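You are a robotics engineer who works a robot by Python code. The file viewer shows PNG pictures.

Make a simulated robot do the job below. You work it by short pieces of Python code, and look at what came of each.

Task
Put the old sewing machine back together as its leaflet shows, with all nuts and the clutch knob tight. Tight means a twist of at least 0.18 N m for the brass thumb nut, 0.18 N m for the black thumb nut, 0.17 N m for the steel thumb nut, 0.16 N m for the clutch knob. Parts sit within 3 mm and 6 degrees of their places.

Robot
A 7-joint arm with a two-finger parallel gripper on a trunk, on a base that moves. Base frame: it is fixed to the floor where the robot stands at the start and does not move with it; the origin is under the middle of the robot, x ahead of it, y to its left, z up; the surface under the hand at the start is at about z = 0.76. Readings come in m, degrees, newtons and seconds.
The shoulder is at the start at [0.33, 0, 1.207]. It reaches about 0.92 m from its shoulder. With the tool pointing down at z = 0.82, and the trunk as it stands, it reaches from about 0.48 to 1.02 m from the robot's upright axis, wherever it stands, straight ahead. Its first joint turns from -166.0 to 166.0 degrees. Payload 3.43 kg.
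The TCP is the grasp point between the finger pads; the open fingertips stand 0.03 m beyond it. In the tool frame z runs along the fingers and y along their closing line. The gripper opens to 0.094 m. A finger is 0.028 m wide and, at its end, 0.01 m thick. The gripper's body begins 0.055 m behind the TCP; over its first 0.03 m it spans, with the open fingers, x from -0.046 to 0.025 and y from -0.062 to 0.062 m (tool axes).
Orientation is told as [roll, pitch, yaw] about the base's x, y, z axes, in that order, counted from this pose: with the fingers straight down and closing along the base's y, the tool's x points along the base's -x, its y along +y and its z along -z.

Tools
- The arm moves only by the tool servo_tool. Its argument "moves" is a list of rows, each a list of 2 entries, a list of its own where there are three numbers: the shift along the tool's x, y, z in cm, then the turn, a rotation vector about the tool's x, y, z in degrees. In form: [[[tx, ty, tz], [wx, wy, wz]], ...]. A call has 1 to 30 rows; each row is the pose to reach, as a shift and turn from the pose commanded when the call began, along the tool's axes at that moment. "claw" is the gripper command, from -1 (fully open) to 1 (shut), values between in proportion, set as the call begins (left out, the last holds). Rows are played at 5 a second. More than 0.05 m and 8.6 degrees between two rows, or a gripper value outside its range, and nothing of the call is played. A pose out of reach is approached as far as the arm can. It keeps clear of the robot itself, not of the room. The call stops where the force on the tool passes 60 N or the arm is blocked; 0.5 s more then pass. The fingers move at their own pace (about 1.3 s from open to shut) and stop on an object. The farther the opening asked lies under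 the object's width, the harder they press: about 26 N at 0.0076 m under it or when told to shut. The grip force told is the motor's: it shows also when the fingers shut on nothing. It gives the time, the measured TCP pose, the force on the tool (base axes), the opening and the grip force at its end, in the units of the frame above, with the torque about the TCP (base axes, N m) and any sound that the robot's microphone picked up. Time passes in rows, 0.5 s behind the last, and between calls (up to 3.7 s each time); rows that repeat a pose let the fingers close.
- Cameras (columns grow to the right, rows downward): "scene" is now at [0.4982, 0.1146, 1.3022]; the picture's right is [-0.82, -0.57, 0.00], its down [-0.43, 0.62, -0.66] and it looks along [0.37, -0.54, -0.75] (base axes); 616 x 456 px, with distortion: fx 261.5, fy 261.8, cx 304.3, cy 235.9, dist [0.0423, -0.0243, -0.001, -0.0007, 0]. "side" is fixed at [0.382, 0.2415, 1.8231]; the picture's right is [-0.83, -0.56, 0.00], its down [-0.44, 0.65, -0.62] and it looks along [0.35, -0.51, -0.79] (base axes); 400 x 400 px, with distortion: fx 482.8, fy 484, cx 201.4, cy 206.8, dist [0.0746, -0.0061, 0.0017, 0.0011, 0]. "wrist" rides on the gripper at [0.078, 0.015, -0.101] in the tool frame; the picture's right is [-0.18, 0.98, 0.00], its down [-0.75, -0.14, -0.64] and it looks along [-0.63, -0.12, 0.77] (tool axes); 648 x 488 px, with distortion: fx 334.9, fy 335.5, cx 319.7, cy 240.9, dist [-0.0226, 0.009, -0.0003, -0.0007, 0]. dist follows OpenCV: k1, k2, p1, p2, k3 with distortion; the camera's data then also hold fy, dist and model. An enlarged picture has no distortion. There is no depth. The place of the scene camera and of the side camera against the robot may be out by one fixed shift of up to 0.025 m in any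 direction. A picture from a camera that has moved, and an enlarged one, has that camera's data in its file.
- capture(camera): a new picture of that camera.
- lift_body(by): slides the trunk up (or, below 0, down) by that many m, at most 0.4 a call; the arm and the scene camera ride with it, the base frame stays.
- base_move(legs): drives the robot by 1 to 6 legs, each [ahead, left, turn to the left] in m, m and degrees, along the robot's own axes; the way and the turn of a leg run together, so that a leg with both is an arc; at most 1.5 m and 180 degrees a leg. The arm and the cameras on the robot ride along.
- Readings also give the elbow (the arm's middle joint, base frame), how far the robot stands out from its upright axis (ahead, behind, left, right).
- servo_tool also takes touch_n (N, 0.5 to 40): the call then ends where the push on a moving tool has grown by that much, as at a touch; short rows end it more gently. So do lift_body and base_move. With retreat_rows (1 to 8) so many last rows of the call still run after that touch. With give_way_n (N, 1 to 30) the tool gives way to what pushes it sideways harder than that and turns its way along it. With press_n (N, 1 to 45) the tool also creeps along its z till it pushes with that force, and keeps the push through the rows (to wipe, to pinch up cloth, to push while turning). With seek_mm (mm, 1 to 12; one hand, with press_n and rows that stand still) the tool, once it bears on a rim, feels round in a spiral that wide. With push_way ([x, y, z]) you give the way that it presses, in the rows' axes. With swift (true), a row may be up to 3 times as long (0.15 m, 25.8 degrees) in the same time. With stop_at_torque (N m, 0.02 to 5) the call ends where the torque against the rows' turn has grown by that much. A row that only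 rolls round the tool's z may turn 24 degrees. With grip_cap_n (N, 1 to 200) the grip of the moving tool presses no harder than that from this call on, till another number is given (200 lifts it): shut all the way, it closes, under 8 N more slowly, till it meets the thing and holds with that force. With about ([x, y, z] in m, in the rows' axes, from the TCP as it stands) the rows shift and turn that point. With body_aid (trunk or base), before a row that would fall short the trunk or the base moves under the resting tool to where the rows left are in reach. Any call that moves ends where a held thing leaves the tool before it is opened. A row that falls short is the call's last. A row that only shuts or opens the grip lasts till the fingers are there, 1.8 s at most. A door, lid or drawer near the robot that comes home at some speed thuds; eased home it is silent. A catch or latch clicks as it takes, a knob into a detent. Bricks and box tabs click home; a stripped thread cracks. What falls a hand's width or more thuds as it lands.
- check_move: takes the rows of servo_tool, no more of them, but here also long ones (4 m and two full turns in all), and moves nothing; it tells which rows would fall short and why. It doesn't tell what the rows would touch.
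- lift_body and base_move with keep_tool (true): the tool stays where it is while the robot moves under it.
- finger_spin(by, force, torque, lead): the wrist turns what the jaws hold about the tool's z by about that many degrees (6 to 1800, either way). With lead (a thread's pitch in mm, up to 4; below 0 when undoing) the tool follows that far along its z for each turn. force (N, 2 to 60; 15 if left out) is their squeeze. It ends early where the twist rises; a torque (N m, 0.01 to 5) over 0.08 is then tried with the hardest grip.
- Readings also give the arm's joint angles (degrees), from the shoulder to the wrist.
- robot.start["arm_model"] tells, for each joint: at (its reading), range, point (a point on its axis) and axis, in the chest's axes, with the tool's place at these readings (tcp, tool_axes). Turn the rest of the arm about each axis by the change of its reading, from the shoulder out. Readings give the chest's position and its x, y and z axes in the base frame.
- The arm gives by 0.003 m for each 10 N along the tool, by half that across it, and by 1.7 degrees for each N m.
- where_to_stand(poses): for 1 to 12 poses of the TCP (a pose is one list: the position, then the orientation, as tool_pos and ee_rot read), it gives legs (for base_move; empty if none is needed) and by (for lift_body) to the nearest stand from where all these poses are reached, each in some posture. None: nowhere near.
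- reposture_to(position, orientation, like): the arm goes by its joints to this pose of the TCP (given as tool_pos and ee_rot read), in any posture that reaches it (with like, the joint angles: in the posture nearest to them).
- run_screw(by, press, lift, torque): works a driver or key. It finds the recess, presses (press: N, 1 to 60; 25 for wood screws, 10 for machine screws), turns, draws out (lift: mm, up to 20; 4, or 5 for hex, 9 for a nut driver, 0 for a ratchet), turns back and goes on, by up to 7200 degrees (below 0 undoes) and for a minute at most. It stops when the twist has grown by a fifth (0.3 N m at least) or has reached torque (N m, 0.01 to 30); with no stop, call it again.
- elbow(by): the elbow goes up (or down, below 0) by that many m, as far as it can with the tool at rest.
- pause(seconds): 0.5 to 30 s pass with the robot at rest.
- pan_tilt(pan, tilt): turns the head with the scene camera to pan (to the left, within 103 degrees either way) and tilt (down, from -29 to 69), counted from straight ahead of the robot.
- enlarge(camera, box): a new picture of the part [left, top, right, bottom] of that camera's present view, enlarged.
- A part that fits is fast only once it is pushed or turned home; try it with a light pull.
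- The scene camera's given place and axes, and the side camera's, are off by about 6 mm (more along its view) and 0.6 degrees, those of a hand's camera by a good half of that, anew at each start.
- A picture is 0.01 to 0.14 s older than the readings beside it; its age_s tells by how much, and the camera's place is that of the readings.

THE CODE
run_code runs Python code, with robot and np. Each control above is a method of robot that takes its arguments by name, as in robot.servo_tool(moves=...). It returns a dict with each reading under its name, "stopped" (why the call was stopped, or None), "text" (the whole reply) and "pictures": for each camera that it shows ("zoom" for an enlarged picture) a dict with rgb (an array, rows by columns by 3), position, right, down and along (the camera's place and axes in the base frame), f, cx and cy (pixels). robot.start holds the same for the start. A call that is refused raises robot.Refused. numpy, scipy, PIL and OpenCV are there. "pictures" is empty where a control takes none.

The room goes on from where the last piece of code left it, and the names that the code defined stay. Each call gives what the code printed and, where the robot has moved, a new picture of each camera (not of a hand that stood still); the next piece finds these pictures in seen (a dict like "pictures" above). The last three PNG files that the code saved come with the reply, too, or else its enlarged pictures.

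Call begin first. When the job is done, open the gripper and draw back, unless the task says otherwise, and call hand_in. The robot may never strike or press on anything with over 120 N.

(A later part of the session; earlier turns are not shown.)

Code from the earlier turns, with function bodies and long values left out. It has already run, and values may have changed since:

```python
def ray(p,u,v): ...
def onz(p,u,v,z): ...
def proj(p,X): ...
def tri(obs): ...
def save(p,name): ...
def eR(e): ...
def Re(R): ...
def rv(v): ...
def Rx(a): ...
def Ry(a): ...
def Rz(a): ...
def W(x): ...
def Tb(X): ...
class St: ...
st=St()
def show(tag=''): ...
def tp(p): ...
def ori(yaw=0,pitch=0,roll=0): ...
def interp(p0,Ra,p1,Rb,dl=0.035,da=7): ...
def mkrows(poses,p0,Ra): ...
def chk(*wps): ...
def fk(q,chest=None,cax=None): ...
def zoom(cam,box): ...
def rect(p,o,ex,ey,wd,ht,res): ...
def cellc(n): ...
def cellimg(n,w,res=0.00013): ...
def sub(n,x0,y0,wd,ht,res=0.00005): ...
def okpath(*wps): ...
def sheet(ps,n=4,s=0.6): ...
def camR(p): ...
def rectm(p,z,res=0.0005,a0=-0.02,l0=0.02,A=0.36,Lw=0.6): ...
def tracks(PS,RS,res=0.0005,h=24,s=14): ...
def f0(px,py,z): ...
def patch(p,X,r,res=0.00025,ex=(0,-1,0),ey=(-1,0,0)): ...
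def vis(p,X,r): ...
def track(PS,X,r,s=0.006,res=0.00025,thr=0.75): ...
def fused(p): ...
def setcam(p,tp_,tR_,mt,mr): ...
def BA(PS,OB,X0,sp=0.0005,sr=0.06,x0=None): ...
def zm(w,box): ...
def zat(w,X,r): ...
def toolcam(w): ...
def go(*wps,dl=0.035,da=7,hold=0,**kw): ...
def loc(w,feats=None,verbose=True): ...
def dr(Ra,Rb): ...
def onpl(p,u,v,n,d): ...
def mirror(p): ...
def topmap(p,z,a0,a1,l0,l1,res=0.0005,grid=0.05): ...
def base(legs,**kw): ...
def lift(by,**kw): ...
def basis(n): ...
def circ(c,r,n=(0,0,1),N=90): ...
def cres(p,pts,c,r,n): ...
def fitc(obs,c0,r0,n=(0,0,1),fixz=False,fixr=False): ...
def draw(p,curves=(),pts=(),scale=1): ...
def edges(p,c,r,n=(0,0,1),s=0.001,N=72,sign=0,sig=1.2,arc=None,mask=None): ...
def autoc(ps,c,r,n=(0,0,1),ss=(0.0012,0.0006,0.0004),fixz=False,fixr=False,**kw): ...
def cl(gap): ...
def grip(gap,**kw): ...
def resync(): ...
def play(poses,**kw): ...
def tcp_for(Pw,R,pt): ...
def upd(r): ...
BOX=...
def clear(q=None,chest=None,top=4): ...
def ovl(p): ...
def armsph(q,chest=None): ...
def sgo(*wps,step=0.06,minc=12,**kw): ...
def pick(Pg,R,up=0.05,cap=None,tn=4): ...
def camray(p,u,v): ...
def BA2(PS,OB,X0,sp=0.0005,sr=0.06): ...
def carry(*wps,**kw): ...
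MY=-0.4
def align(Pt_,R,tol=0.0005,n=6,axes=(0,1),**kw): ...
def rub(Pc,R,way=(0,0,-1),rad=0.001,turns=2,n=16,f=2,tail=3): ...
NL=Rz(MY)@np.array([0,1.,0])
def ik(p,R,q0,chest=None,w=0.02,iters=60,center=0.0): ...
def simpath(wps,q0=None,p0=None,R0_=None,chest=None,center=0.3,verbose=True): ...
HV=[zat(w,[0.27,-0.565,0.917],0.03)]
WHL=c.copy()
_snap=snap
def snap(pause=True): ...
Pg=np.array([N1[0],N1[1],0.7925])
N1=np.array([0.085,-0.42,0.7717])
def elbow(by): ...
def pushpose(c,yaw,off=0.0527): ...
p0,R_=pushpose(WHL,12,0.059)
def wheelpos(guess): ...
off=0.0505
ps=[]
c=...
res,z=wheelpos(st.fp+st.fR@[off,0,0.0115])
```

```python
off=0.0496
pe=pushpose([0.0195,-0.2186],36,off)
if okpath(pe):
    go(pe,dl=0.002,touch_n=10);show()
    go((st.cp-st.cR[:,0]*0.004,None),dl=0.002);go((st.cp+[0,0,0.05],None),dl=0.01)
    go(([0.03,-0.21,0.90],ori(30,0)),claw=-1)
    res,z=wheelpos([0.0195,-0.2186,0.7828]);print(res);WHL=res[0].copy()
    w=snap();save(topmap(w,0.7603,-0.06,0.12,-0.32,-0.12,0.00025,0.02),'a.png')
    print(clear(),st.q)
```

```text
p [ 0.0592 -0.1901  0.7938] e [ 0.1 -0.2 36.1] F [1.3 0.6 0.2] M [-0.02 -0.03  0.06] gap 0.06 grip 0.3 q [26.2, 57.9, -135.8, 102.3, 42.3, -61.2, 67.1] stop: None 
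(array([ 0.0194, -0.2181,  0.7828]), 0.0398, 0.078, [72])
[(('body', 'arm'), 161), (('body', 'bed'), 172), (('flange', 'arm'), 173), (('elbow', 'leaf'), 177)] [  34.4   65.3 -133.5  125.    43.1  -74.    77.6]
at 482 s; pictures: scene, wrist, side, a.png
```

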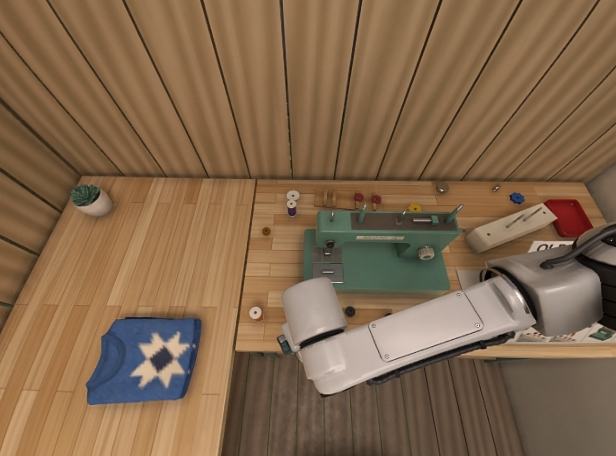

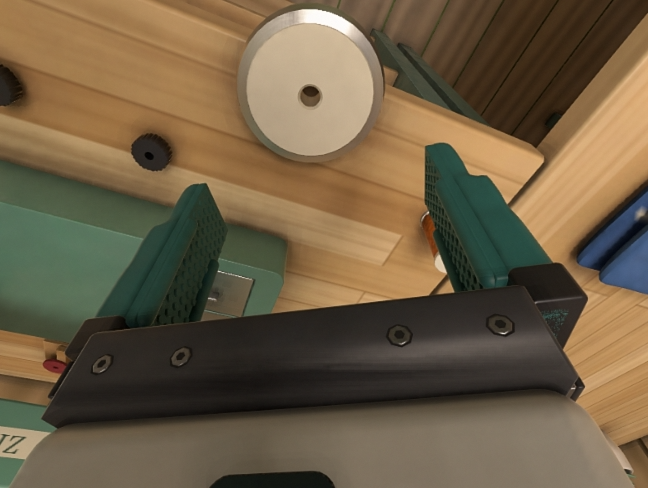

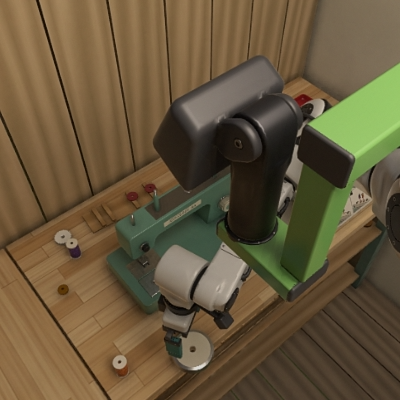

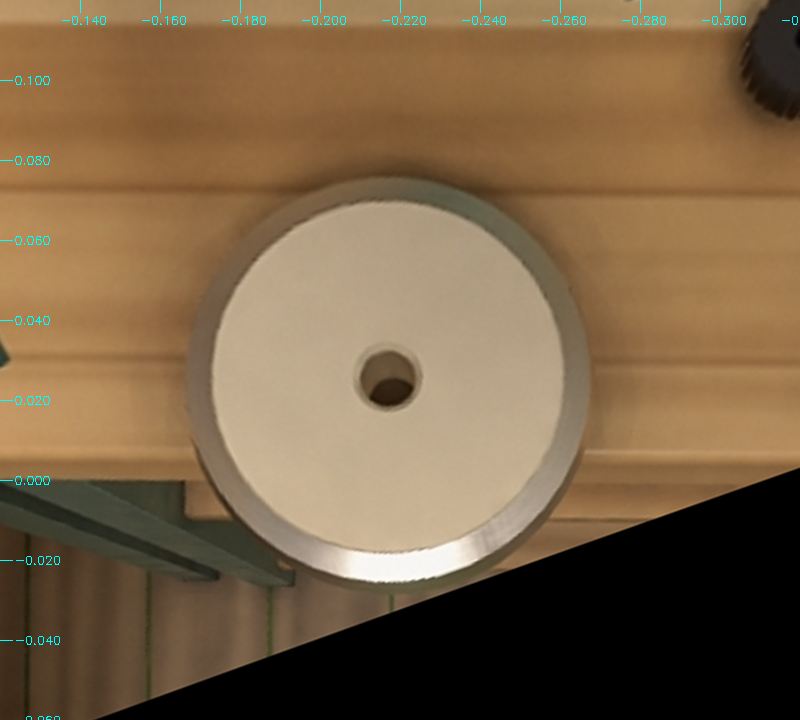

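```python
BOX['table']=([0.004,-1.12,0.72],[0.555,-0.02,0.76]);BOX['under']=([0.02,-1.1,0.0],[0.555,-0.02,0.72]);BOX['ltable']=([-2,-0.022,0.7],[0.555,0.6,0.76])
RW=ori(0,90)@Rz(-90);Pw=np.array([-0.031,WHL[1],0.7716])
RM=Rz(MY)@ori(0,-20);SH=np.array([0.2655,-0.5774,0.913])
Pm=tcp_for(SH+[0,0.0,0],RM,[0,0,0.0505]);print(Pm)
ch=Tb(st.r['chest position']);print(ch)
for c in ([-0.50,-0.40,1.30],[-0.55,-0.45,1.25],[-0.58,-0.35,1.2],[-0.45,-0.5,1.35]):
    c=np.array(c);print(c)
    q,e=ik([-0.05,-0.22,0.9],ori(30,0),st.q,c,center=0.3)
    simpath([([-0.1,-0.22,0.88],ori(0,45)@Rz(-60)),(Pw+[-0.06,0,0.03],RW),(Pw,RW),(Pw+[-0.03,0,0.1],RW),([0.0,-0.3,1.0],ori(0,40)@Rz(-40)),([0.0,-0.35,1.1],ori(0,0))],q,chest=c)
```

```text
[ 0.2828 -0.5775  0.9605]
[-0.2471 -0.3711  1.401 ]
[-0.5 -0.4  1.3]
[-0.1  -0.22  0.88] [  32.   64. -135.  121.    0.  -90.   56.] err 0.0 [(('body', 'ltable'), 210), (('body', 'table'), 212), (('flange', 'table'), 238)]
[-0.091 -0.218  0.802] [  40.   33. -136.   74.  -65.  -84.   37.] err 0.0 [(('wrist', 'ltable'), 147), (('body', 'table'), 149), (('body', 'ltable'), 151)]
[-0.031 -0.218  0.772] [  34.   28. -118.   58.  -75.  -71.   44.] err 0.0 [(('body', 'table'), 88), (('body', 'under'), 106), (('flange', 'table'), 115)]
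[-0.061 -0.218  0.872] [  57.   27. -129.   86.  -76.  -69.   22.] err 0.0 [(('body', 'table'), 137), (('body', 'under'), 172), (('flange', 'table'), 175)]
[ 0.  -0.3  1. ] [ 36.  23. -72. 122.  -3. -98.  -1.] err 0.0 [(('body', 'arm'), 268), (('body', 'table'), 269), (('body', 'posts'), 277)]
[ 0.   -0.35  1.1 ] [  43.   81.  -82.  114.   85. -101.   70.] err 0.1 [(('body', 'posts'), 260), (('body', 'arm'), 278), (('flange', 'posts'), 288)]
[-0.55 -0.45  1.25]
[-0.1  -0.22  0.88] [  21.   73. -126.  118.   14.  -88.   58.] err 0.0 [(('body', 'ltable'), 210), (('body', 'table'), 212), (('flange', 'table'), 238)]
[-0.091 -0.218  0.802] [  22.   42. -128.   77.  -51.  -89.   34.] err 0.1 [(('wrist', 'ltable'), 148), (('body', 'table'), 149), (('body', 'ltable'), 151)]
[-0.031 -0.218  0.772] [  18.   36. -113.   60.  -59.  -75.   39.] err 0.0 [(('body', 'table'), 88), (('body', 'under'), 106), (('flange', 'table'), 115)]
[-0.061 -0.218  0.872] [  35.   30. -110.   85.  -66.  -71.   15.] err 0.0 [(('body', 'table'), 137), (('wrist', 'ltable'), 172), (('body', 'under'), 172)]
[ 0.  -0.3  1. ] [  16.   33.  -56.  113.    1. -102.    4.] err 0.0 [(('body', 'arm'), 268), (('body', 'table'), 269), (('body', 'posts'), 277)]
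[ 0.   -0.35  1.1 ] [  31.   86.  -77.  100.   88. -103.   68.] err 0.1 [(('body', 'posts'), 260), (('body', 'arm'), 278), (('flange', 'posts'), 288)]
[-0.58 -0.35  1.2 ]
[-0.1  -0.22  0.88] [  39.   77. -123.  127.   13.  -83.   47.] err 0.0 [(('body', 'ltable'), 210), (('body', 'table'), 212), (('flange', 'table'), 238)]
[-0.091 -0.218  0.802] [  46.   47. -132.   91.  -58.  -78.   29.] err 0.0 [(('body', 'table'), 149), (('wrist', 'ltable'), 149), (('body', 'ltable'), 151)]
[-0.031 -0.218  0.772] [  43.   40. -119.   75.  -65.  -64.   33.] err 0.0 [(('body', 'table'), 88), (('body', 'under'), 106), (('flange', 'table'), 115)]
[-0.061 -0.218  0.872] [  57.   35. -117.   98.  -63.  -61.   10.] err 0.0 [(('body', 'table'), 137), (('wrist', 'ltable'), 165), (('fore', 'ltable'), 167)]
[ 0.  -0.3  1. ] [  31.   42.  -59.  117.   16. -102.    1.] err 0.0 [(('body', 'arm'), 268), (('body', 'table'), 269), (('body', 'posts'), 277)]
[ 0.   -0.35  1.1 ] [  39.   94.  -78.   92.   95. -102.   55.] err 0.0 [(('body', 'posts'), 260), (('body', 'arm'), 278), (('flange', 'posts'), 288)]
[-0.45 -0.5   1.35]
[-0.1  -0.22  0.88] [  10.   58. -132.  110.    5.  -95.   67.] err 0.0 [(('body', 'ltable'), 210), (('body', 'table'), 212), (('flange', 'table'), 238)]
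[-0.091 -0.218  0.802] [   3.   27. -120.   54.  -53.  -93.   45.] err 0.0 [(('wrist', 'ltable'), 145), (('body', 'table'), 149), (('body', 'ltable'), 151)]
[-0.031 -0.218  0.772] [ -11.   26. -102.   33.  -57.  -81.   54.] err 0.0 [(('body', 'table'), 88), (('body', 'under'), 106), (('flange', 'table'), 115)]
[-0.061 -0.218  0.872] [  27.   18. -111.   69.  -77.  -78.   27.] err 0.0 [(('body', 'table'), 137), (('body', 'under'), 172), (('flange', 'table'), 175)]
[ 0.  -0.3  1. ] [ 24.  16. -75. 116. -16. -95.   8.] err 0.0 [(('body', 'arm'), 268), (('body', 'table'), 269), (('body', 'posts'), 277)]
[ 0.   -0.35  1.1 ] [  33.   69.  -82.  119.   75. -107.   83.] err 0.2 [(('body', 'posts'), 260), (('body', 'arm'), 278), (('flange', 'posts'), 288)]
at 482 s; pictures: none, as the robot has not moved
```

```python
ims=[]
for pan,tilt in [(103,30),(-103,15)]:
    robot.pan_tilt(pan=pan,tilt=tilt);p=tp(robot.capture(camera='scene')['pictures']['scene']);ims.append(p)
save(np.hstack([p['rgb'] for p in ims]),'a.png');RV=ims
robot.pan_tilt(pan=0,tilt=55)
```

```text
at 490 s; pictures: scene, wrist, side, a.png
```

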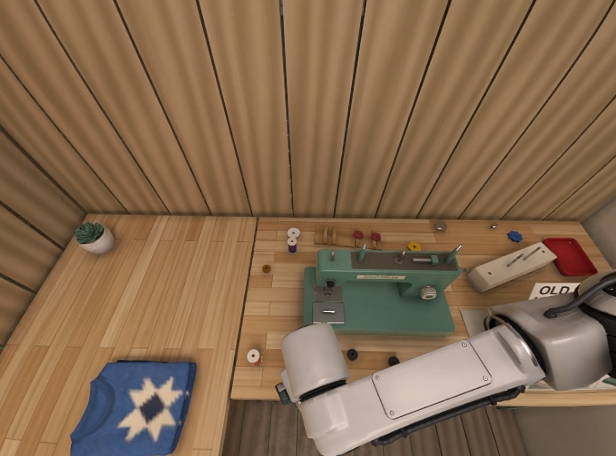

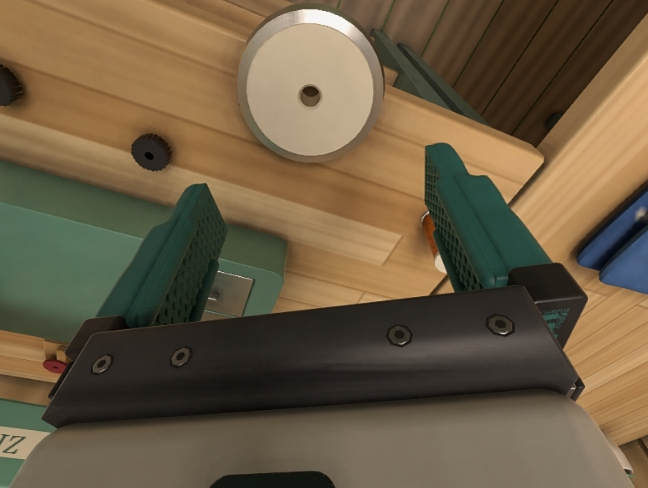

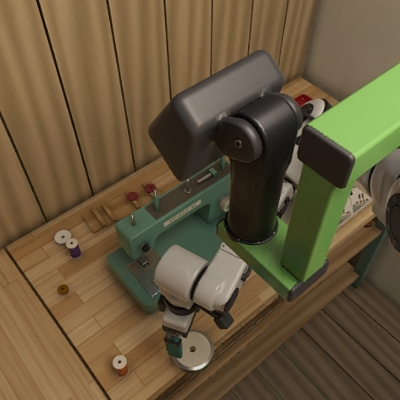

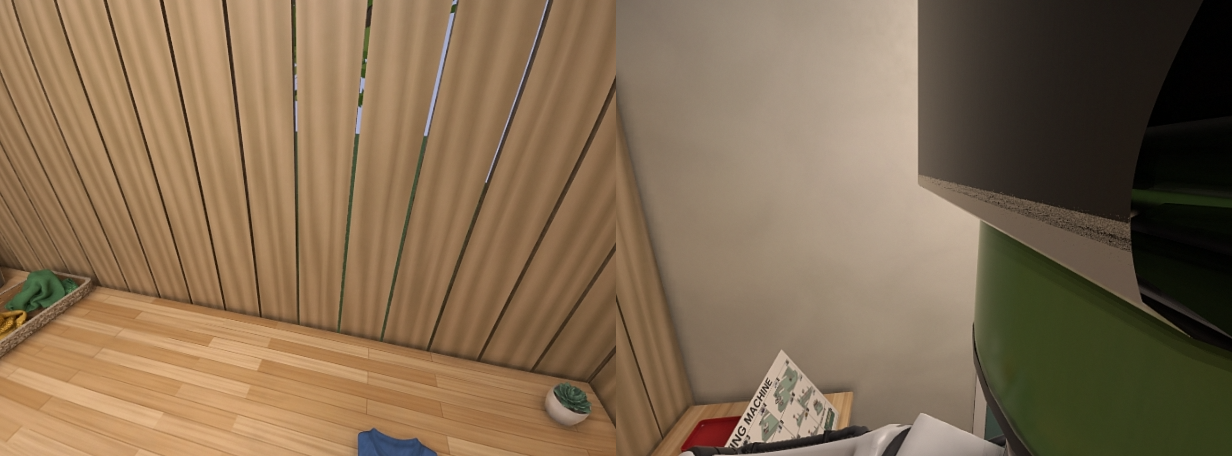

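```python
print(onz(RV[0],95,285,0.76),onz(RV[0],2,268,0.76))
base([[0,-0.08,0],[-0.15,0,0]],keep_tool=True)
carry(([-0.03,-0.22,0.90],ori(30,0)))
base([[-0.15,0,0]],keep_tool=True);lift(-0.15,keep_tool=True);show();print(clear())
ok=sgo(([-0.1,-0.22,0.88],ori(0,45)@Rz(-60)),(Pw+[-0.07,0,0.03],RW),(Pw+[-0.06,0,0],RW),step=0.1,claw=cl(0.046));show()
w=snap();z=zat(w,[0.0,WHL[1],0.7716],0.06)
save(draw(z,[circ(WHL,0.0398),circ([WHL[0],WHL[1],0.7603],0.0398),circ([WHL[0],WHL[1],0.7716],0.048)],scale=1.5),'a.png')
```

```text
[-1.2666  0.6056  0.76  ] [-1.8117  0.6008  0.76  ]
chest [-0.3906 -0.4558  1.4012] [-0.1482, -0.1466, -14.5] None
[(('body', 'table'), 192), (('body', 'bed'), 208), (('flange', 'table'), 221), (('body', 'arm'), 222)]
chest [-0.5396 -0.4568  1.401 ] [-0.2902, -0.112, -14.4] None
chest [-0.5389 -0.4565  1.2528] None
 p [-0.0277 -0.2214  0.8995] e [ 0.1 -0.1 29.8] F [0.8 0.2 0.2] M [-0.03  0.03 -0.01] gap 0.0939 grip 0.0 q [17.0, 78.7, -101.6, 95.0, 77.5, -79.5, 50.9] stop: None 
[(('body', 'table'), 194), (('body', 'bed'), 207), (('body', 'arm'), 220), (('flange', 'table'), 222)]
[(('wrist', 'ltable'), 137), (('body', 'ltable'), 144), (('body', 'table'), 147), (('flange', 'ltable'), 149)]
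 p [-0.09   -0.2167  0.7728] e [-90.2   0.1  89.9] F [ 0.2  0.4 -0.7] M [-0.01  0.03  0.02] gap 0.0458 grip 0.1 q [8.4, 49.7, -139.3, 73.2, -32.0, -99.4, 48.5] stop: None
at 510 s; pictures: scene, wrist, side, a.png
```

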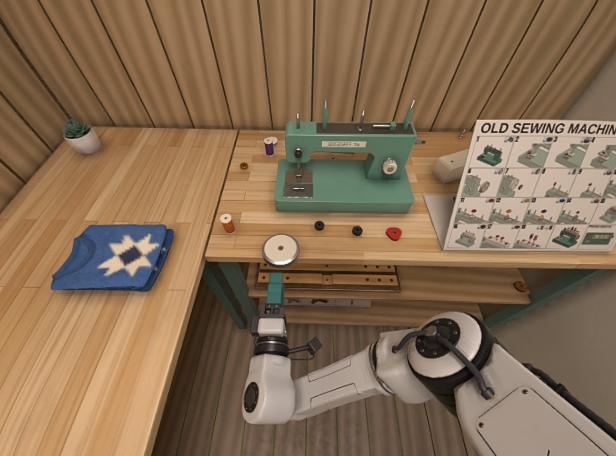

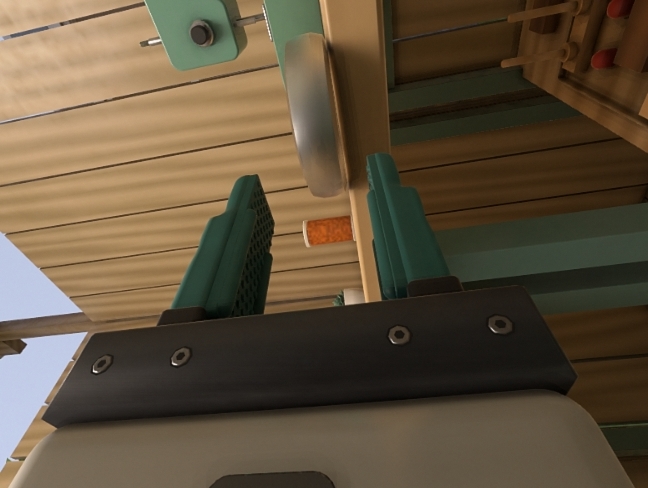

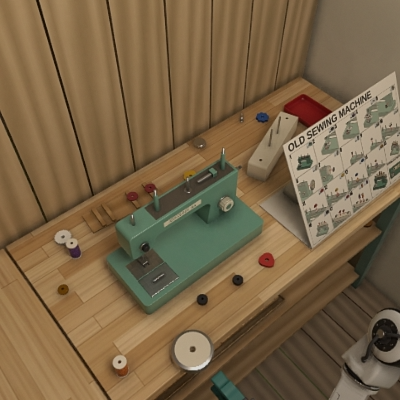

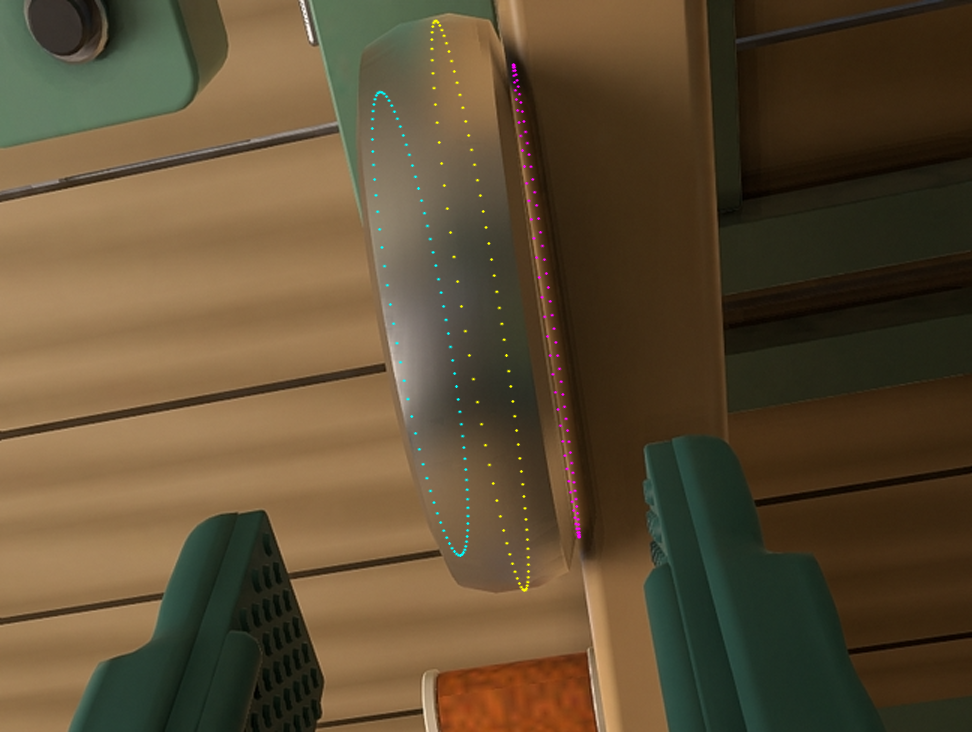

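```python
Pw=np.array([-0.0305,WHL[1],0.7725])
for d in (0.045,0.035,0.028):
    go((Pw-[d,0,0],RW),touch_n=3);print(((st.fp-Pw)*1e3).round(1),dr(st.fR,RW).round(2))
go((Pw,RW),dl=0.003,touch_n=2.5);print(((st.fp-Pw)*1e3).round(1));show()
if not st.r['stopped']:
    grip(None);show();gp,gR=st.fp.copy(),st.fR.copy()
    go((st.cp+[0,0,0.006],RW),dl=0.002,hold=2);show()
    w=snap();z=zat(w,[0.005,WHL[1],0.778],0.06);save(z,'a.png')
```

```text
[-45.1   2.5   2.1] [-0.26 -0.05 -0.25]
[-34.7   1.8   0.7] [-0.33 -0.05 -0.17]
[-28.    0.8   1.6] [-0.22 -0.09 -0.17]
[-0.   1.2 -0.1]
 p [-0.0302 -0.2175  0.7716] e [-90.    0.3  89.8] F [ 0.   0.7 -1.5] M [-0.02 -0.01  0.  ] gap 0.0458 grip 0.1 q [11.0, 46.6, -129.4, 63.5, -39.7, -86.6, 45.8] stop: None 
 p [-0.0298 -0.2174  0.7719] e [-90.2   0.   89.9] F [-1.2 -0.2  2.3] M [-0.03 -0.02 -0.01] gap 0.0277 grip 26.5 q [11.0, 46.6, -129.3, 63.4, -39.8, -86.6, 46.1] stop: None 
 p [-0.0311 -0.2191  0.7762] e [-89.7  -0.1  89.8] F [ 0.3 -0.6 -4.4] M [-0.    0.24 -0.02] gap 0.0242 grip 26.0 q [11.8, 47.0, -129.3, 65.1, -39.8, -86.6, 45.2] stop: None
at 518 s; pictures: scene, wrist, side, a.png
```

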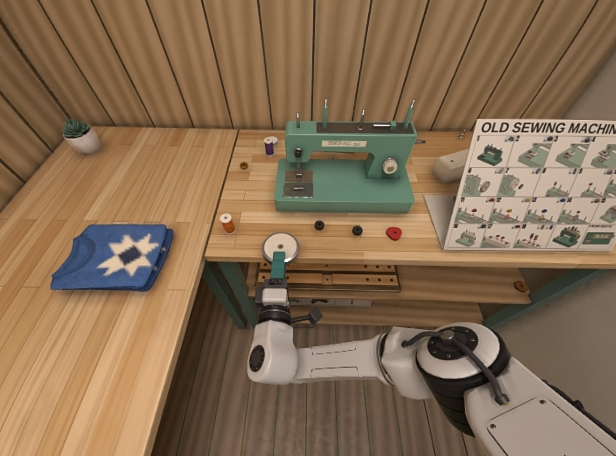

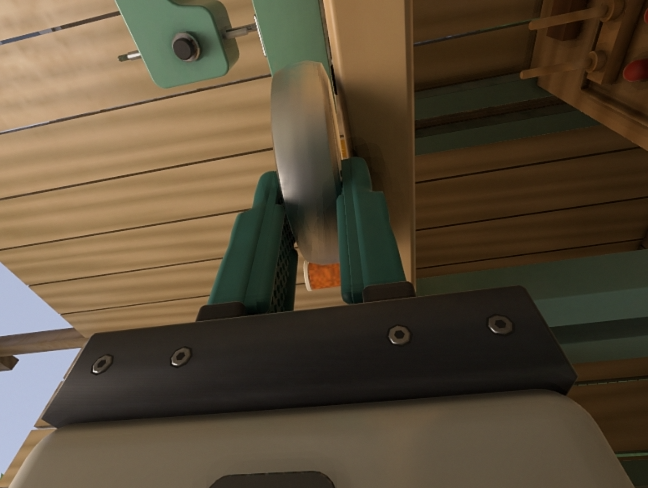

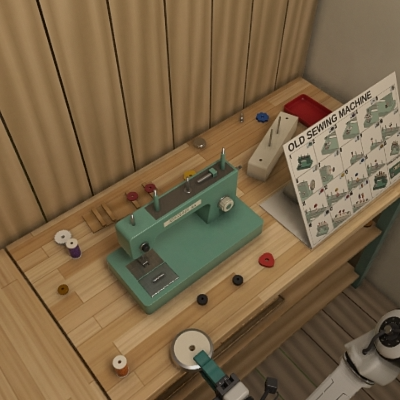

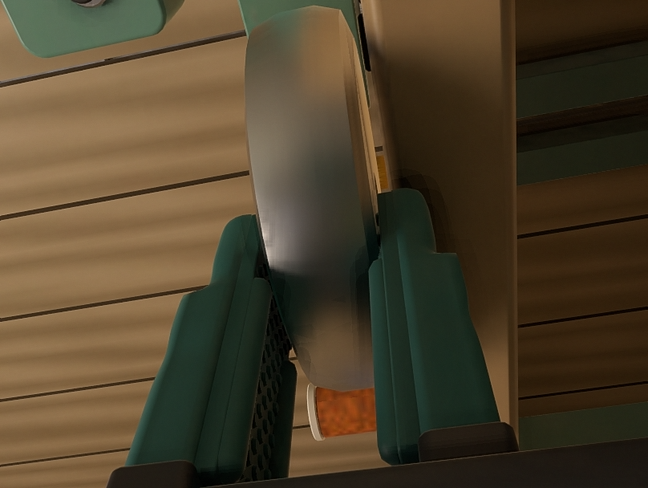

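```python
st.filt=False
cw=gR.T@(np.array([WHL[0],WHL[1],0.7725])-gp);cw[1]=0;print(cw)
go((st.cp+[0.01,0,0.04],RW),dl=0.008);show()
def wheelview():
    w=snap();z=toolcam(zat(w,st.fp+st.fR@(cw-[0,0,0.012]),0.06))
    return z,draw(z,[circ(cw,0.0485,[0,1,0]),circ(cw+[0,0.012,0],0.0398,[0,1,0]),circ(cw-[0,0.012,0],0.0398,[0,1,0])],scale=1.2)
z0,i0=wheelview()
wps=[([-0.01,-0.225,0.90],ori(0,80)@Rz(-90)),([0.0,-0.25,0.96],ori(0,45)@Rz(-90)),([0.0,-0.3,1.0],ori(0,5)@Rz(-90)),([0.0,-0.35,1.03],ori(30,0))]
simpath(wps)
ok=sgo(*wps,step=0.1,dl=0.015,da=3);show()
z1,i1=wheelview();save(np.hstack([i0,i1]),'a.png')
```

```text
[0.0008 0.     0.0496]
 p [-0.021  -0.2173  0.8166] e [-89.7  -0.1  89.8] F [-0.2 -0.3 -4.2] M [0.02 0.21 0.  ] gap 0.024 grip 25.9 q [14.9, 50.3, -127.9, 72.9, -39.6, -87.4, 39.9] stop: None 
[-0.01  -0.225  0.9  ] [  28.   45. -112.   93.  -40.  -79.   12.] err 0.0 [(('body', 'table'), 128), (('flange', 'table'), 167), (('cam', 'table'), 169)]
[ 0.   -0.25  0.96] [ 26.  45. -87. 111.   4. -94. -20.] err 0.0 [(('body', 'table'), 220), (('body', 'arm'), 254), (('flange', 'table'), 257)]
[ 0.  -0.3  1. ] [  27.   72.  -82.  103.   69. -100.  -17.] err 0.1 [(('body', 'arm'), 215), (('body', 'posts'), 216), (('flange', 'posts'), 249)]
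[ 0.   -0.35  1.03] [ 33.  90. -92. 103.  90. -88.  40.] err 0.0 [(('body', 'posts'), 232), (('body', 'arm'), 235), (('flange', 'posts'), 251)]
[(('body', 'posts'), 230), (('body', 'arm'), 233), (('flange', 'posts'), 249), (('flange', 'arm'), 259)]
 p [ 0.0007 -0.3519  1.0282] e [ 0.3  0.1 30.3] F [ 0.2  0.7 -3.9] M [0.01 0.02 0.01] gap 0.024 grip 26.4 q [32.8, 79.2, -82.5, 102.8, 81.3, -99.4, 38.7] stop: None
at 537 s; pictures: scene, wrist, side, a.png
```

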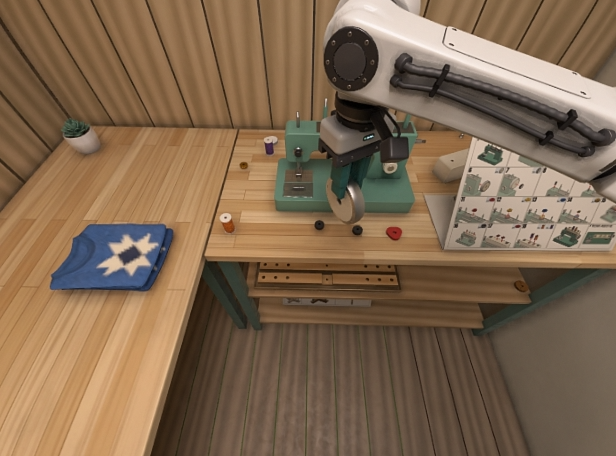

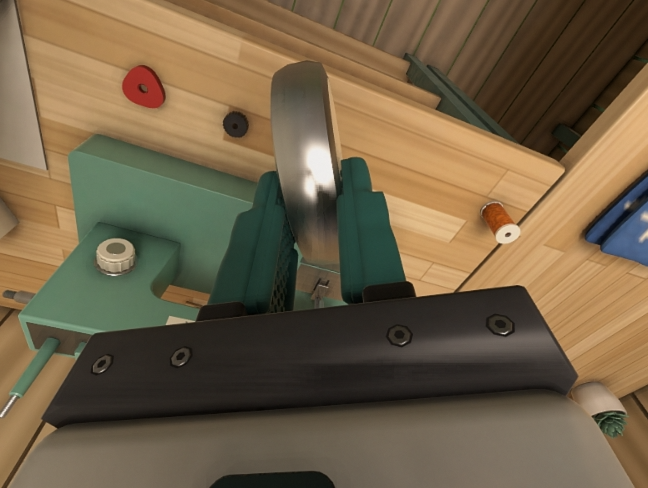

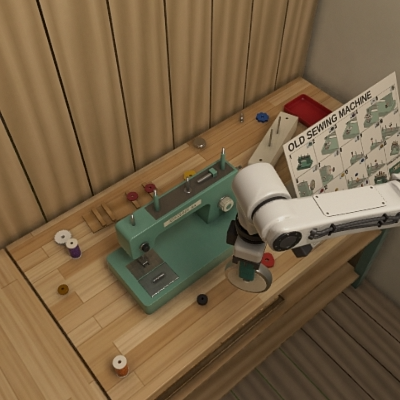

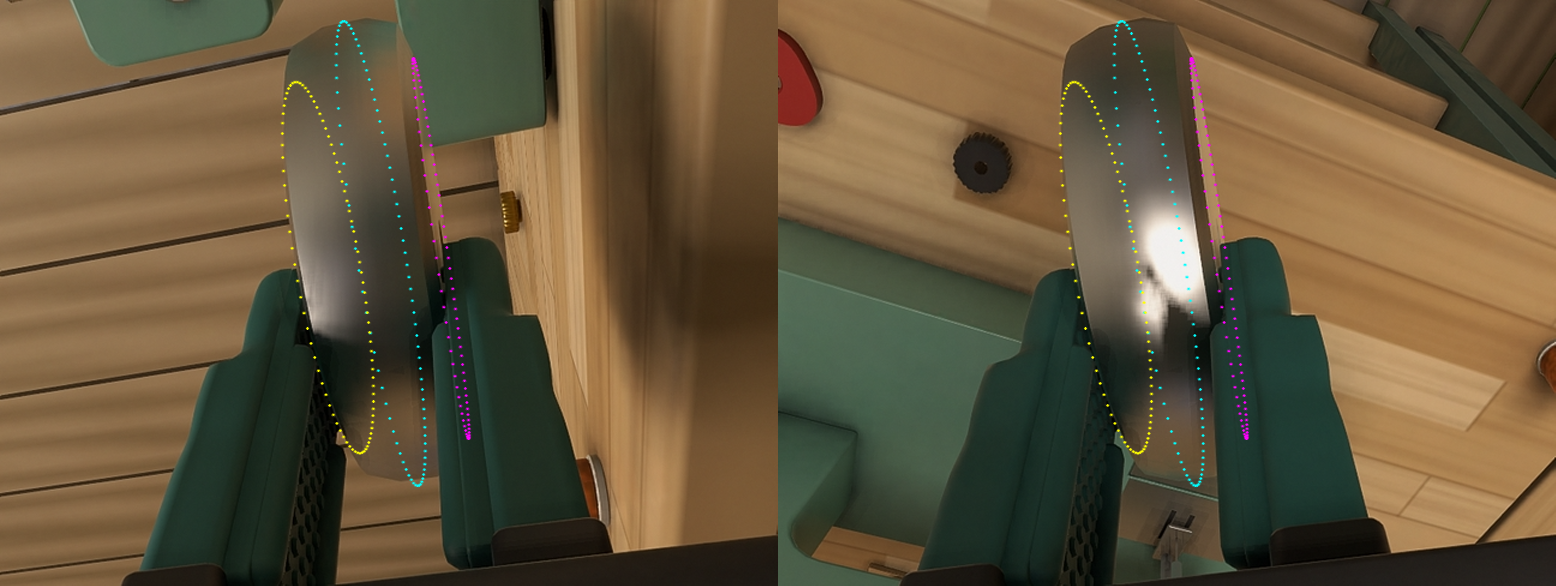

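```python
cw=np.array([0.0014,0,0.05])
Pm=tcp_for([0.2655,-0.612,0.913],RM,cw);print(Pm)
for c in ([-0.17,-0.5,1.40],[-0.12,-0.55,1.40],[-0.2,-0.6,1.40]):
    c=np.array(c);print(c)
    q,e=ik([0.2,-0.4,1.16],ori(10,0),st.q,c,center=0.3);print(q.round(0))
    simpath([([0.30,-0.612,1.16],ori(0,0)),([0.30,-0.612,1.06],ori(0,-10)),(Pm,RM),(Pm+[0,0.035,0],RM)],q,chest=c)
```

```text
[ 0.2839 -0.6121  0.9595]
[-0.17 -0.5   1.4 ]
[ 45.  88. -96. 138.  84. -87.  84.]
[ 0.3   -0.612  1.16 ] [ 64.  92. -97. 118.  88. -83.  54.] err 0.0 [(('wrist', 'wall'), 196), (('body', 'posts'), 200), (('body', 'wall'), 206)]
[ 0.3   -0.612  1.06 ] [  58.   84. -106.  106.   88.  -83.   49.] err 0.0 [(('body', 'posts'), 108), (('cam', 'leaf'), 144), (('flange', 'posts'), 145)]
[ 0.284 -0.612  0.96 ] [  53.   75. -111.   92.   87.  -84.   43.] err 0.0 [(('body', 'posts'), 38), (('body', 'arm'), 56), (('cam', 'leaf'), 67)]
[ 0.284 -0.577  0.96 ] [  50.   74. -110.   94.   87.  -85.   47.] err 0.0 [(('body', 'posts'), 13), (('flange', 'posts'), 47), (('body', 'arm'), 51)]
[-0.12 -0.55  1.4 ]
[ 38.  88. -97. 144.  83. -88.  97.]
[ 0.3   -0.612  1.16 ] [ 65.  93. -98. 130.  87. -82.  66.] err 0.0 [(('elbow', 'rwall'), 177), (('upper', 'rwall'), 182), (('fore0', 'rwall'), 194)]
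[ 0.3   -0.612  1.06 ] [  59.   85. -108.  119.   85.  -82.   61.] err 0.0 [(('body', 'posts'), 108), (('cam', 'leaf'), 144), (('flange', 'posts'), 145)]
[ 0.284 -0.612  0.96 ] [  55.   75. -115.  106.   85.  -83.   55.] err 0.0 [(('body', 'posts'), 38), (('body', 'arm'), 56), (('cam', 'leaf'), 67)]
[ 0.284 -0.577  0.96 ] [  52.   73. -114.  106.   84.  -83.   59.] err 0.0 [(('body', 'posts'), 13), (('flange', 'posts'), 47), (('body', 'arm'), 51)]
[-0.2 -0.6  1.4]
[ 28.  87. -94. 126.  85. -88.  88.]
[ 0.3   -0.612  1.16 ] [ 51.  92. -97. 114.  89. -83.  64.] err 0.0 [(('elbow', 'rwall'), 184), (('upper', 'rwall'), 188), (('wrist', 'wall'), 195)]
[ 0.3   -0.612  1.06 ] [  45.   83. -104.  102.   89.  -83.   58.] err 0.0 [(('body', 'posts'), 108), (('cam', 'leaf'), 144), (('flange', 'posts'), 145)]
[ 0.284 -0.612  0.96 ] [  40.   74. -109.   87.   90.  -84.   50.] err 0.0 [(('body', 'posts'), 38), (('body', 'arm'), 56), (('cam', 'leaf'), 67)]
[ 0.284 -0.577  0.96 ] [  37.   73. -107.   87.   89.  -84.   53.] err 0.0 [(('body', 'posts'), 13), (('flange', 'posts'), 47), (('body', 'arm'), 51)]
at 537 s; pictures: none, as the robot has not moved
```

```python
lift(0.148);show()
base([[0.22,0,0]]);show();print(clear())
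ok=sgo(([0.28,-0.42,1.16],ori(10,0)),step=0.1,dl=0.02,da=4)
base([[0.1,-0.04,0]],keep_tool=True);show()
ok=ok and sgo(([0.30,-0.56,1.15],ori(0,0)),([0.30,-0.64,1.14],ori(0,0)),step=0.1,dl=0.02,da=4)
w=snap();HV.append(zat(w,[0.2655,-0.57,0.913],0.03))
ok=ok and sgo(([0.30,-0.645,1.04],ori(0,-10)),step=0.1,dl=0.015,da=4)
w=snap();HV.append(zat(w,[0.2655,-0.57,0.913],0.03));show()
save(np.hstack([draw(h,[circ([0.2655,-0.5744,0.913],0.006,NL,30),circ([0.2655,-0.5865,0.913],0.004,NL,30)]) for h in HV[2:]]),'a.png')
```

```text
chest [-0.5378 -0.4562  1.3958] None
 p [ 0.0003 -0.3504  1.1757] e [ 0.3  0.1 30.3] F [ 0.1 -0.7 -4.2] M [-0.02 -0.01  0.  ] gap 0.024 grip 25.7 q [32.8, 79.5, -82.7, 102.7, 81.5, -99.2, 38.7] stop: None 
chest [-0.3169 -0.4541  1.3965] [-0.0797, -0.1653, -14.8] None
 p [ 0.2229 -0.3488  1.1761] e [ 0.3  0.1 30.3] F [ 0.8  0.1 -3.6] M [-0.01 -0.01 -0.04] gap 0.024 grip 26.0 q [32.8, 79.5, -82.6, 102.8, 81.5, -99.2, 38.8] stop: None 
[(('body', 'posts'), 208), (('flange', 'posts'), 237), (('elbow', 'leaf'), 248), (('cam', 'posts'), 270)]
[(('body', 'posts'), 191), (('wrist', 'wall'), 217), (('flange', 'posts'), 217), (('body', 'wall'), 226)]
chest [-0.2152 -0.4956  1.3975] [0.0128, -0.2336, -14.6] None
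 p [ 0.2828 -0.4251  1.1602] e [-0.3  0.   9.7] F [-0.3  0.2 -4.1] M [0.05 0.02 0.02] gap 0.024 grip 26.1 q [40.7, 75.3, -84.0, 114.1, 78.7, -101.4, 62.0] stop: None 
[(('body', 'posts'), 191), (('wrist', 'wall'), 199), (('body', 'leaf'), 202), (('cam', 'leaf'), 206)]
[(('body', 'posts'), 109), (('cam', 'leaf'), 123), (('body', 'leaf'), 133), (('body', 'arm'), 145)]
 p [ 0.2987 -0.6451  1.0382] e [0.3 9.9 0.1] F [ 0.3  0.9 -4.2] M [-0.01 -0.07  0.05] gap 0.024 grip 25.8 q [56.2, 71.7, -94.4, 92.1, 77.6, -94.2, 37.5] stop: None
at 554 s; pictures: scene, wrist, side, a.png
```

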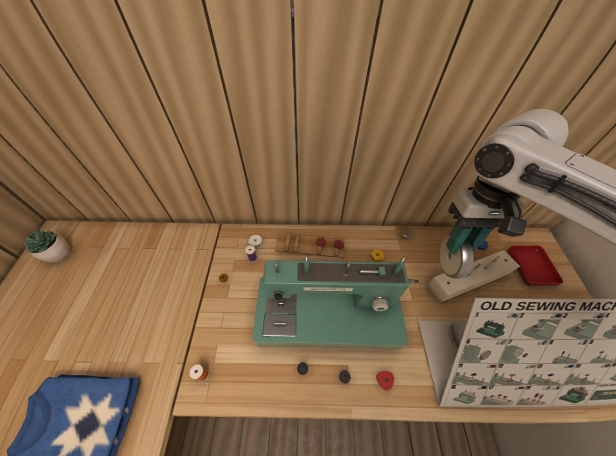

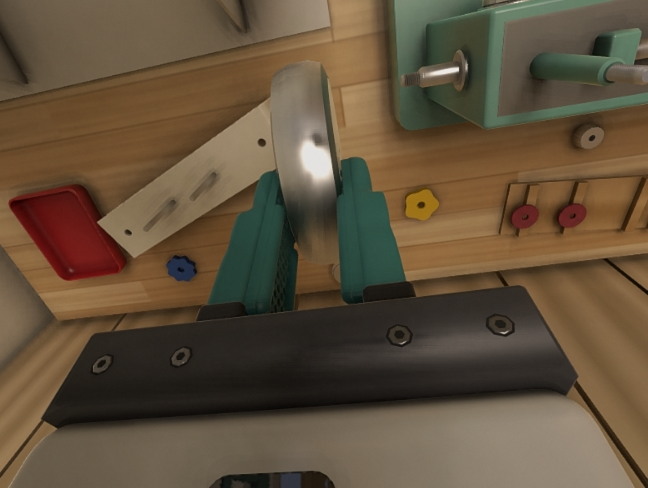

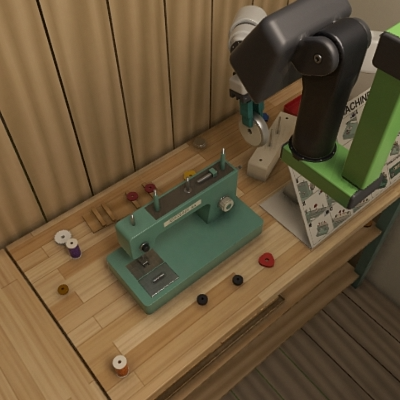

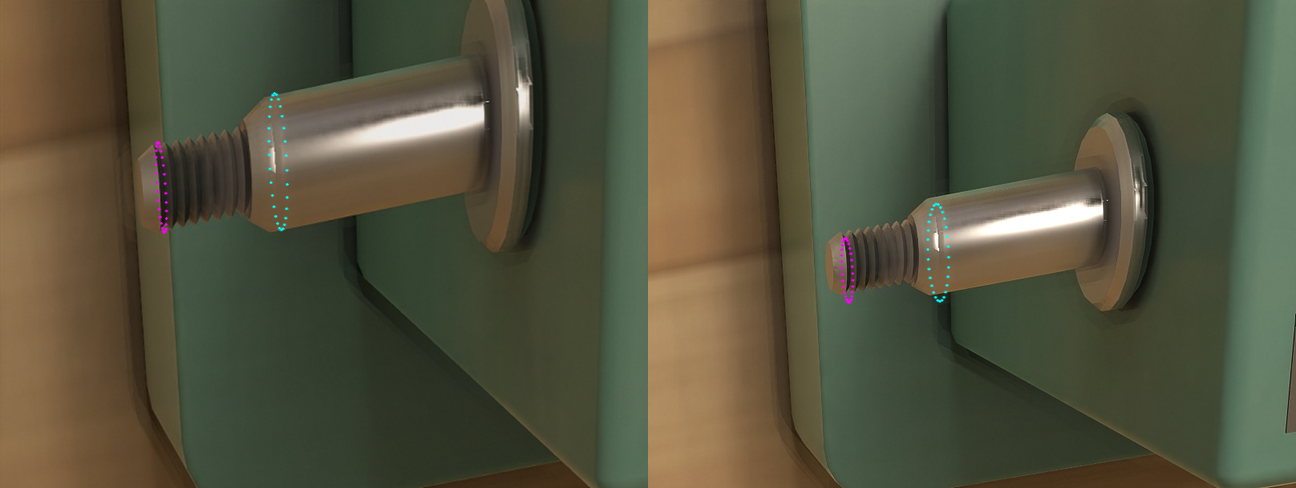

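```python
SH=np.array([0.2651,-0.5774,0.913])
def wp(l,d=(0,0)): return tcp_for(SH+NL*(l-SH[1])+[d[0],0,d[1]],RM,cw)
ok=sgo((wp(-0.625)+[0.005,0,0.03],RM),(wp(-0.62),RM),step=0.1,dl=0.01,da=3)
es=[]
for l in (-0.616,-0.612,-0.609,-0.606,-0.604):
    go((wp(l),RM),hold=1);es.append(st.fp-wp(l));print((es[-1]*1e3).round(1),dr(st.fR,RM).round(2))
e=np.mean(es,0);st.cp=st.cp+e;print(e)
go((wp(-0.603),RM));F0=st.F.copy()
go((wp(-0.576),RM),dl=0.001,touch_n=3);print(((st.fp-wp(-0.576))*1e3).round(1));show()
w=snap();z=zat(w,[0.2655,-0.575,0.93],0.05);save(z,'a.png')
```

```text
[(('body', 'posts'), 44), (('body', 'arm'), 59), (('cam', 'leaf'), 65), (('flange', 'posts'), 77)]
[-0.4  0.3 -0.5] [ 0.3  -0.18  0.22]
[-1.1  1.8  0.2] [ 0.22 -0.16  0.17]
[-0.2  1.  -0.9] [ 0.3  -0.19  0.21]
[-0.1  0.3 -0.6] [ 0.36 -0.21  0.22]
[ 0.6 -0.1 -1.2] [ 0.32 -0.21  0.14]
[-0.0002  0.0007 -0.0006]
[ 0.5 -1.   0.3]
 p [ 0.2847 -0.5773  0.9593] e [ 0.3 20.1 -0.2] F [ 0.3 -0.8 -3.2] M [-0.02 -0.1   0.  ] gap 0.024 grip 25.8 q [45.6, 65.5, -97.6, 81.5, 79.5, -95.0, 39.5] stop: None
at 566 s; pictures: scene, wrist, side, a.png
```

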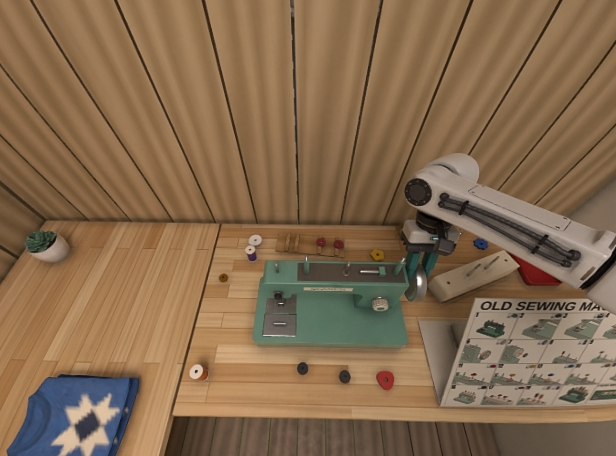

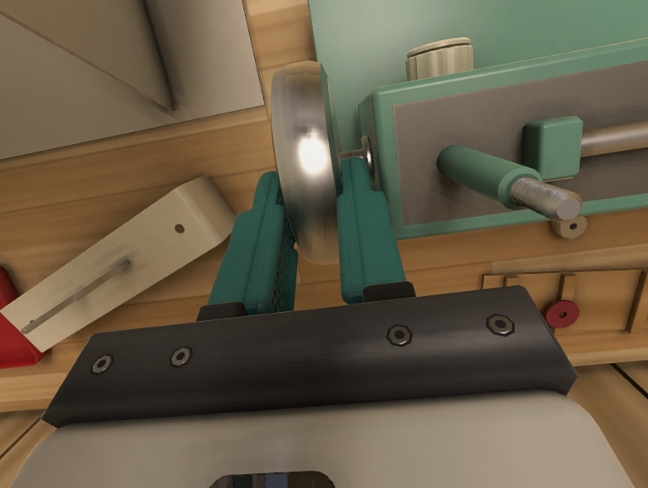

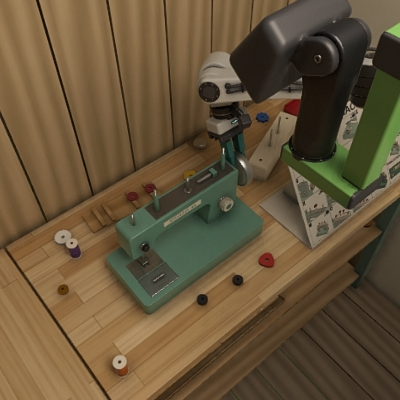

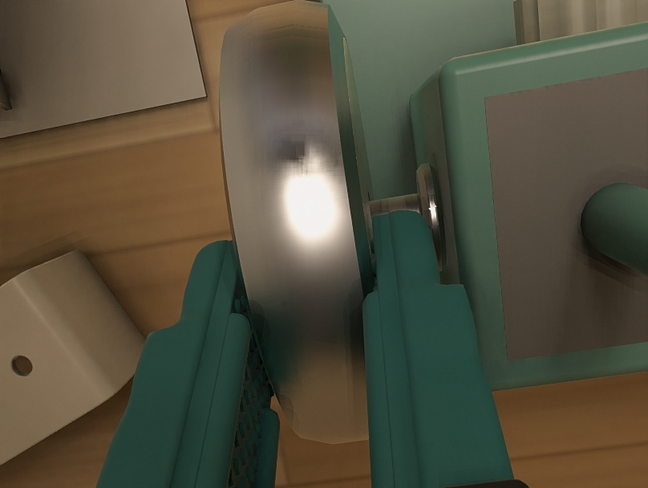

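```python
go((wp(-0.571),RM),dl=0.0007,touch_n=2.5);print(((st.fp-wp(-0.576))*1e3).round(1));show()
go((st.cp-NL*0.0015,RM));print(((st.fp-wp(-0.576))*1e3).round(1))
grip(0.0285);show()
w=snap();z=zat(w,[0.2655,-0.575,0.93],0.05);save(z,'a.png');show()
```

```text
STOPPED stopped in row 2: the force on the tool changed by as much a
[ 0.7 -0.3 -0. ]
 p [ 0.2845 -0.5764  0.9599] e [ 0.4 20.2 -0.1] F [-0.2 -0.4 -1.9] M [ 0.03  0.02 -0.02] gap 0.024 grip 26.3 q [45.4, 65.4, -97.5, 81.2, 79.6, -95.0, 39.4] stop: stopped in row 2: the force on the tool changed by as much as was asked; the commanded pose now lies on the row's line, as far along as the tool got 
[-0.3 -1.8 -0.2]
 p [ 0.2834 -0.578   0.9593] e [ 0.2 20.1 -0.2] F [-0.3 -1.  -0.2] M [-0.01  0.02 -0.01] gap 0.029 grip 0.1 q [45.8, 65.4, -97.6, 81.5, 79.4, -95.0, 39.4] stop: None 
 p [ 0.2832 -0.5779  0.9591] e [ 0.2 20.1 -0.1] F [ 0.5 -0.6  1. ] M [-0.02 -0.03 -0.02] gap 0.029 grip 0.6 q [45.7, 65.4, -97.6, 81.4, 79.4, -95.0, 39.3] stop: None
at 569 s; pictures: scene, wrist, side, a.png
```

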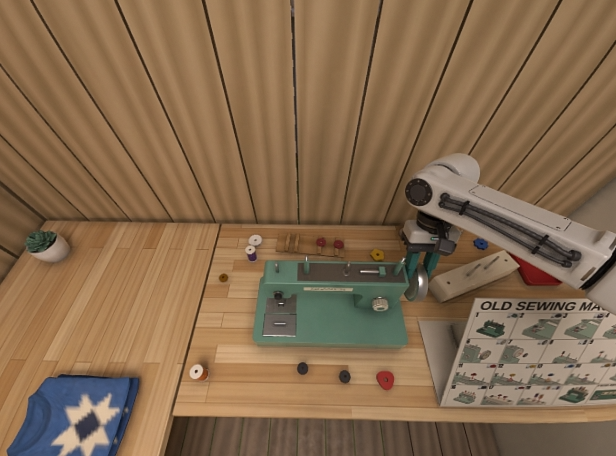

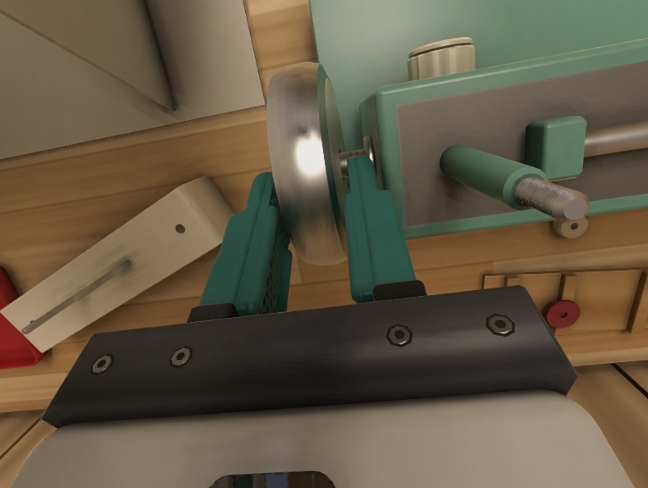

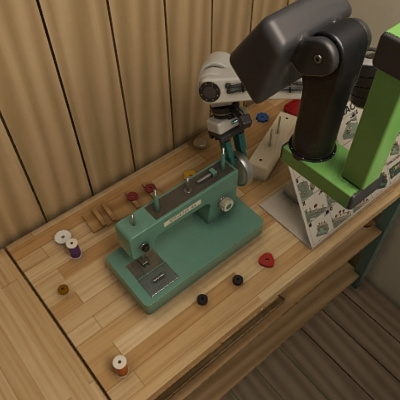

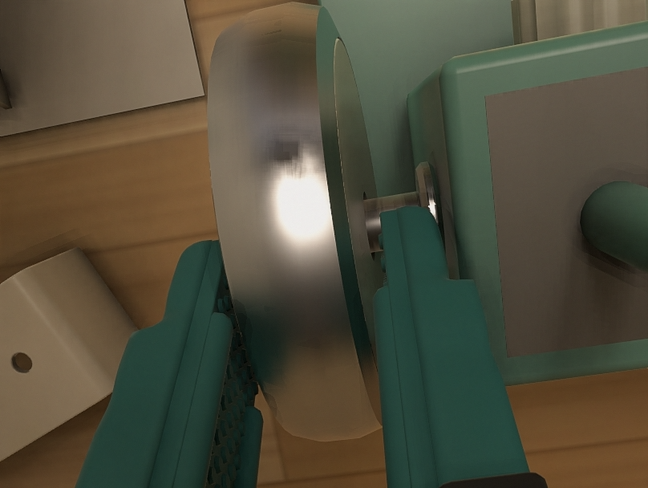

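```python
go((st.cp-NL*0.003,RM),dl=0.001,claw=cl(0.035),hold=3);show()
w=snap();z1=zat(w,[0.2655,-0.575,0.93],0.05)
upd(robot.pause(seconds=6));show()
w=snap();z2=zat(w,[0.2655,-0.575,0.93],0.05)
save(np.hstack([z1['rgb'],z2['rgb']]),'a.png')
print(np.abs(z1['rgb'].astype(float)-z2['rgb']).mean())
```

```text
p [ 0.2832 -0.5813  0.9587] e [ 0.3 20.1 -0.1] F [ 0.6 -0.4  1.3] M [-0.02 -0.04  0.01] gap 0.0348 grip 0.0 q [45.9, 65.4, -97.5, 81.3, 79.3, -95.0, 39.0] stop: None 
 p [ 0.2832 -0.5813  0.9587] e [ 0.3 20.1 -0.1] F [ 0.2  0.3 -0.3] M [ 0.03 -0.01  0.03] gap 0.0348 grip 0.0 q [45.9, 65.4, -97.5, 81.3, 79.3, -95.0, 39.0] stop: None 
4.850804071375565
at 577 s; pictures: scene, wrist, side, a.png
```

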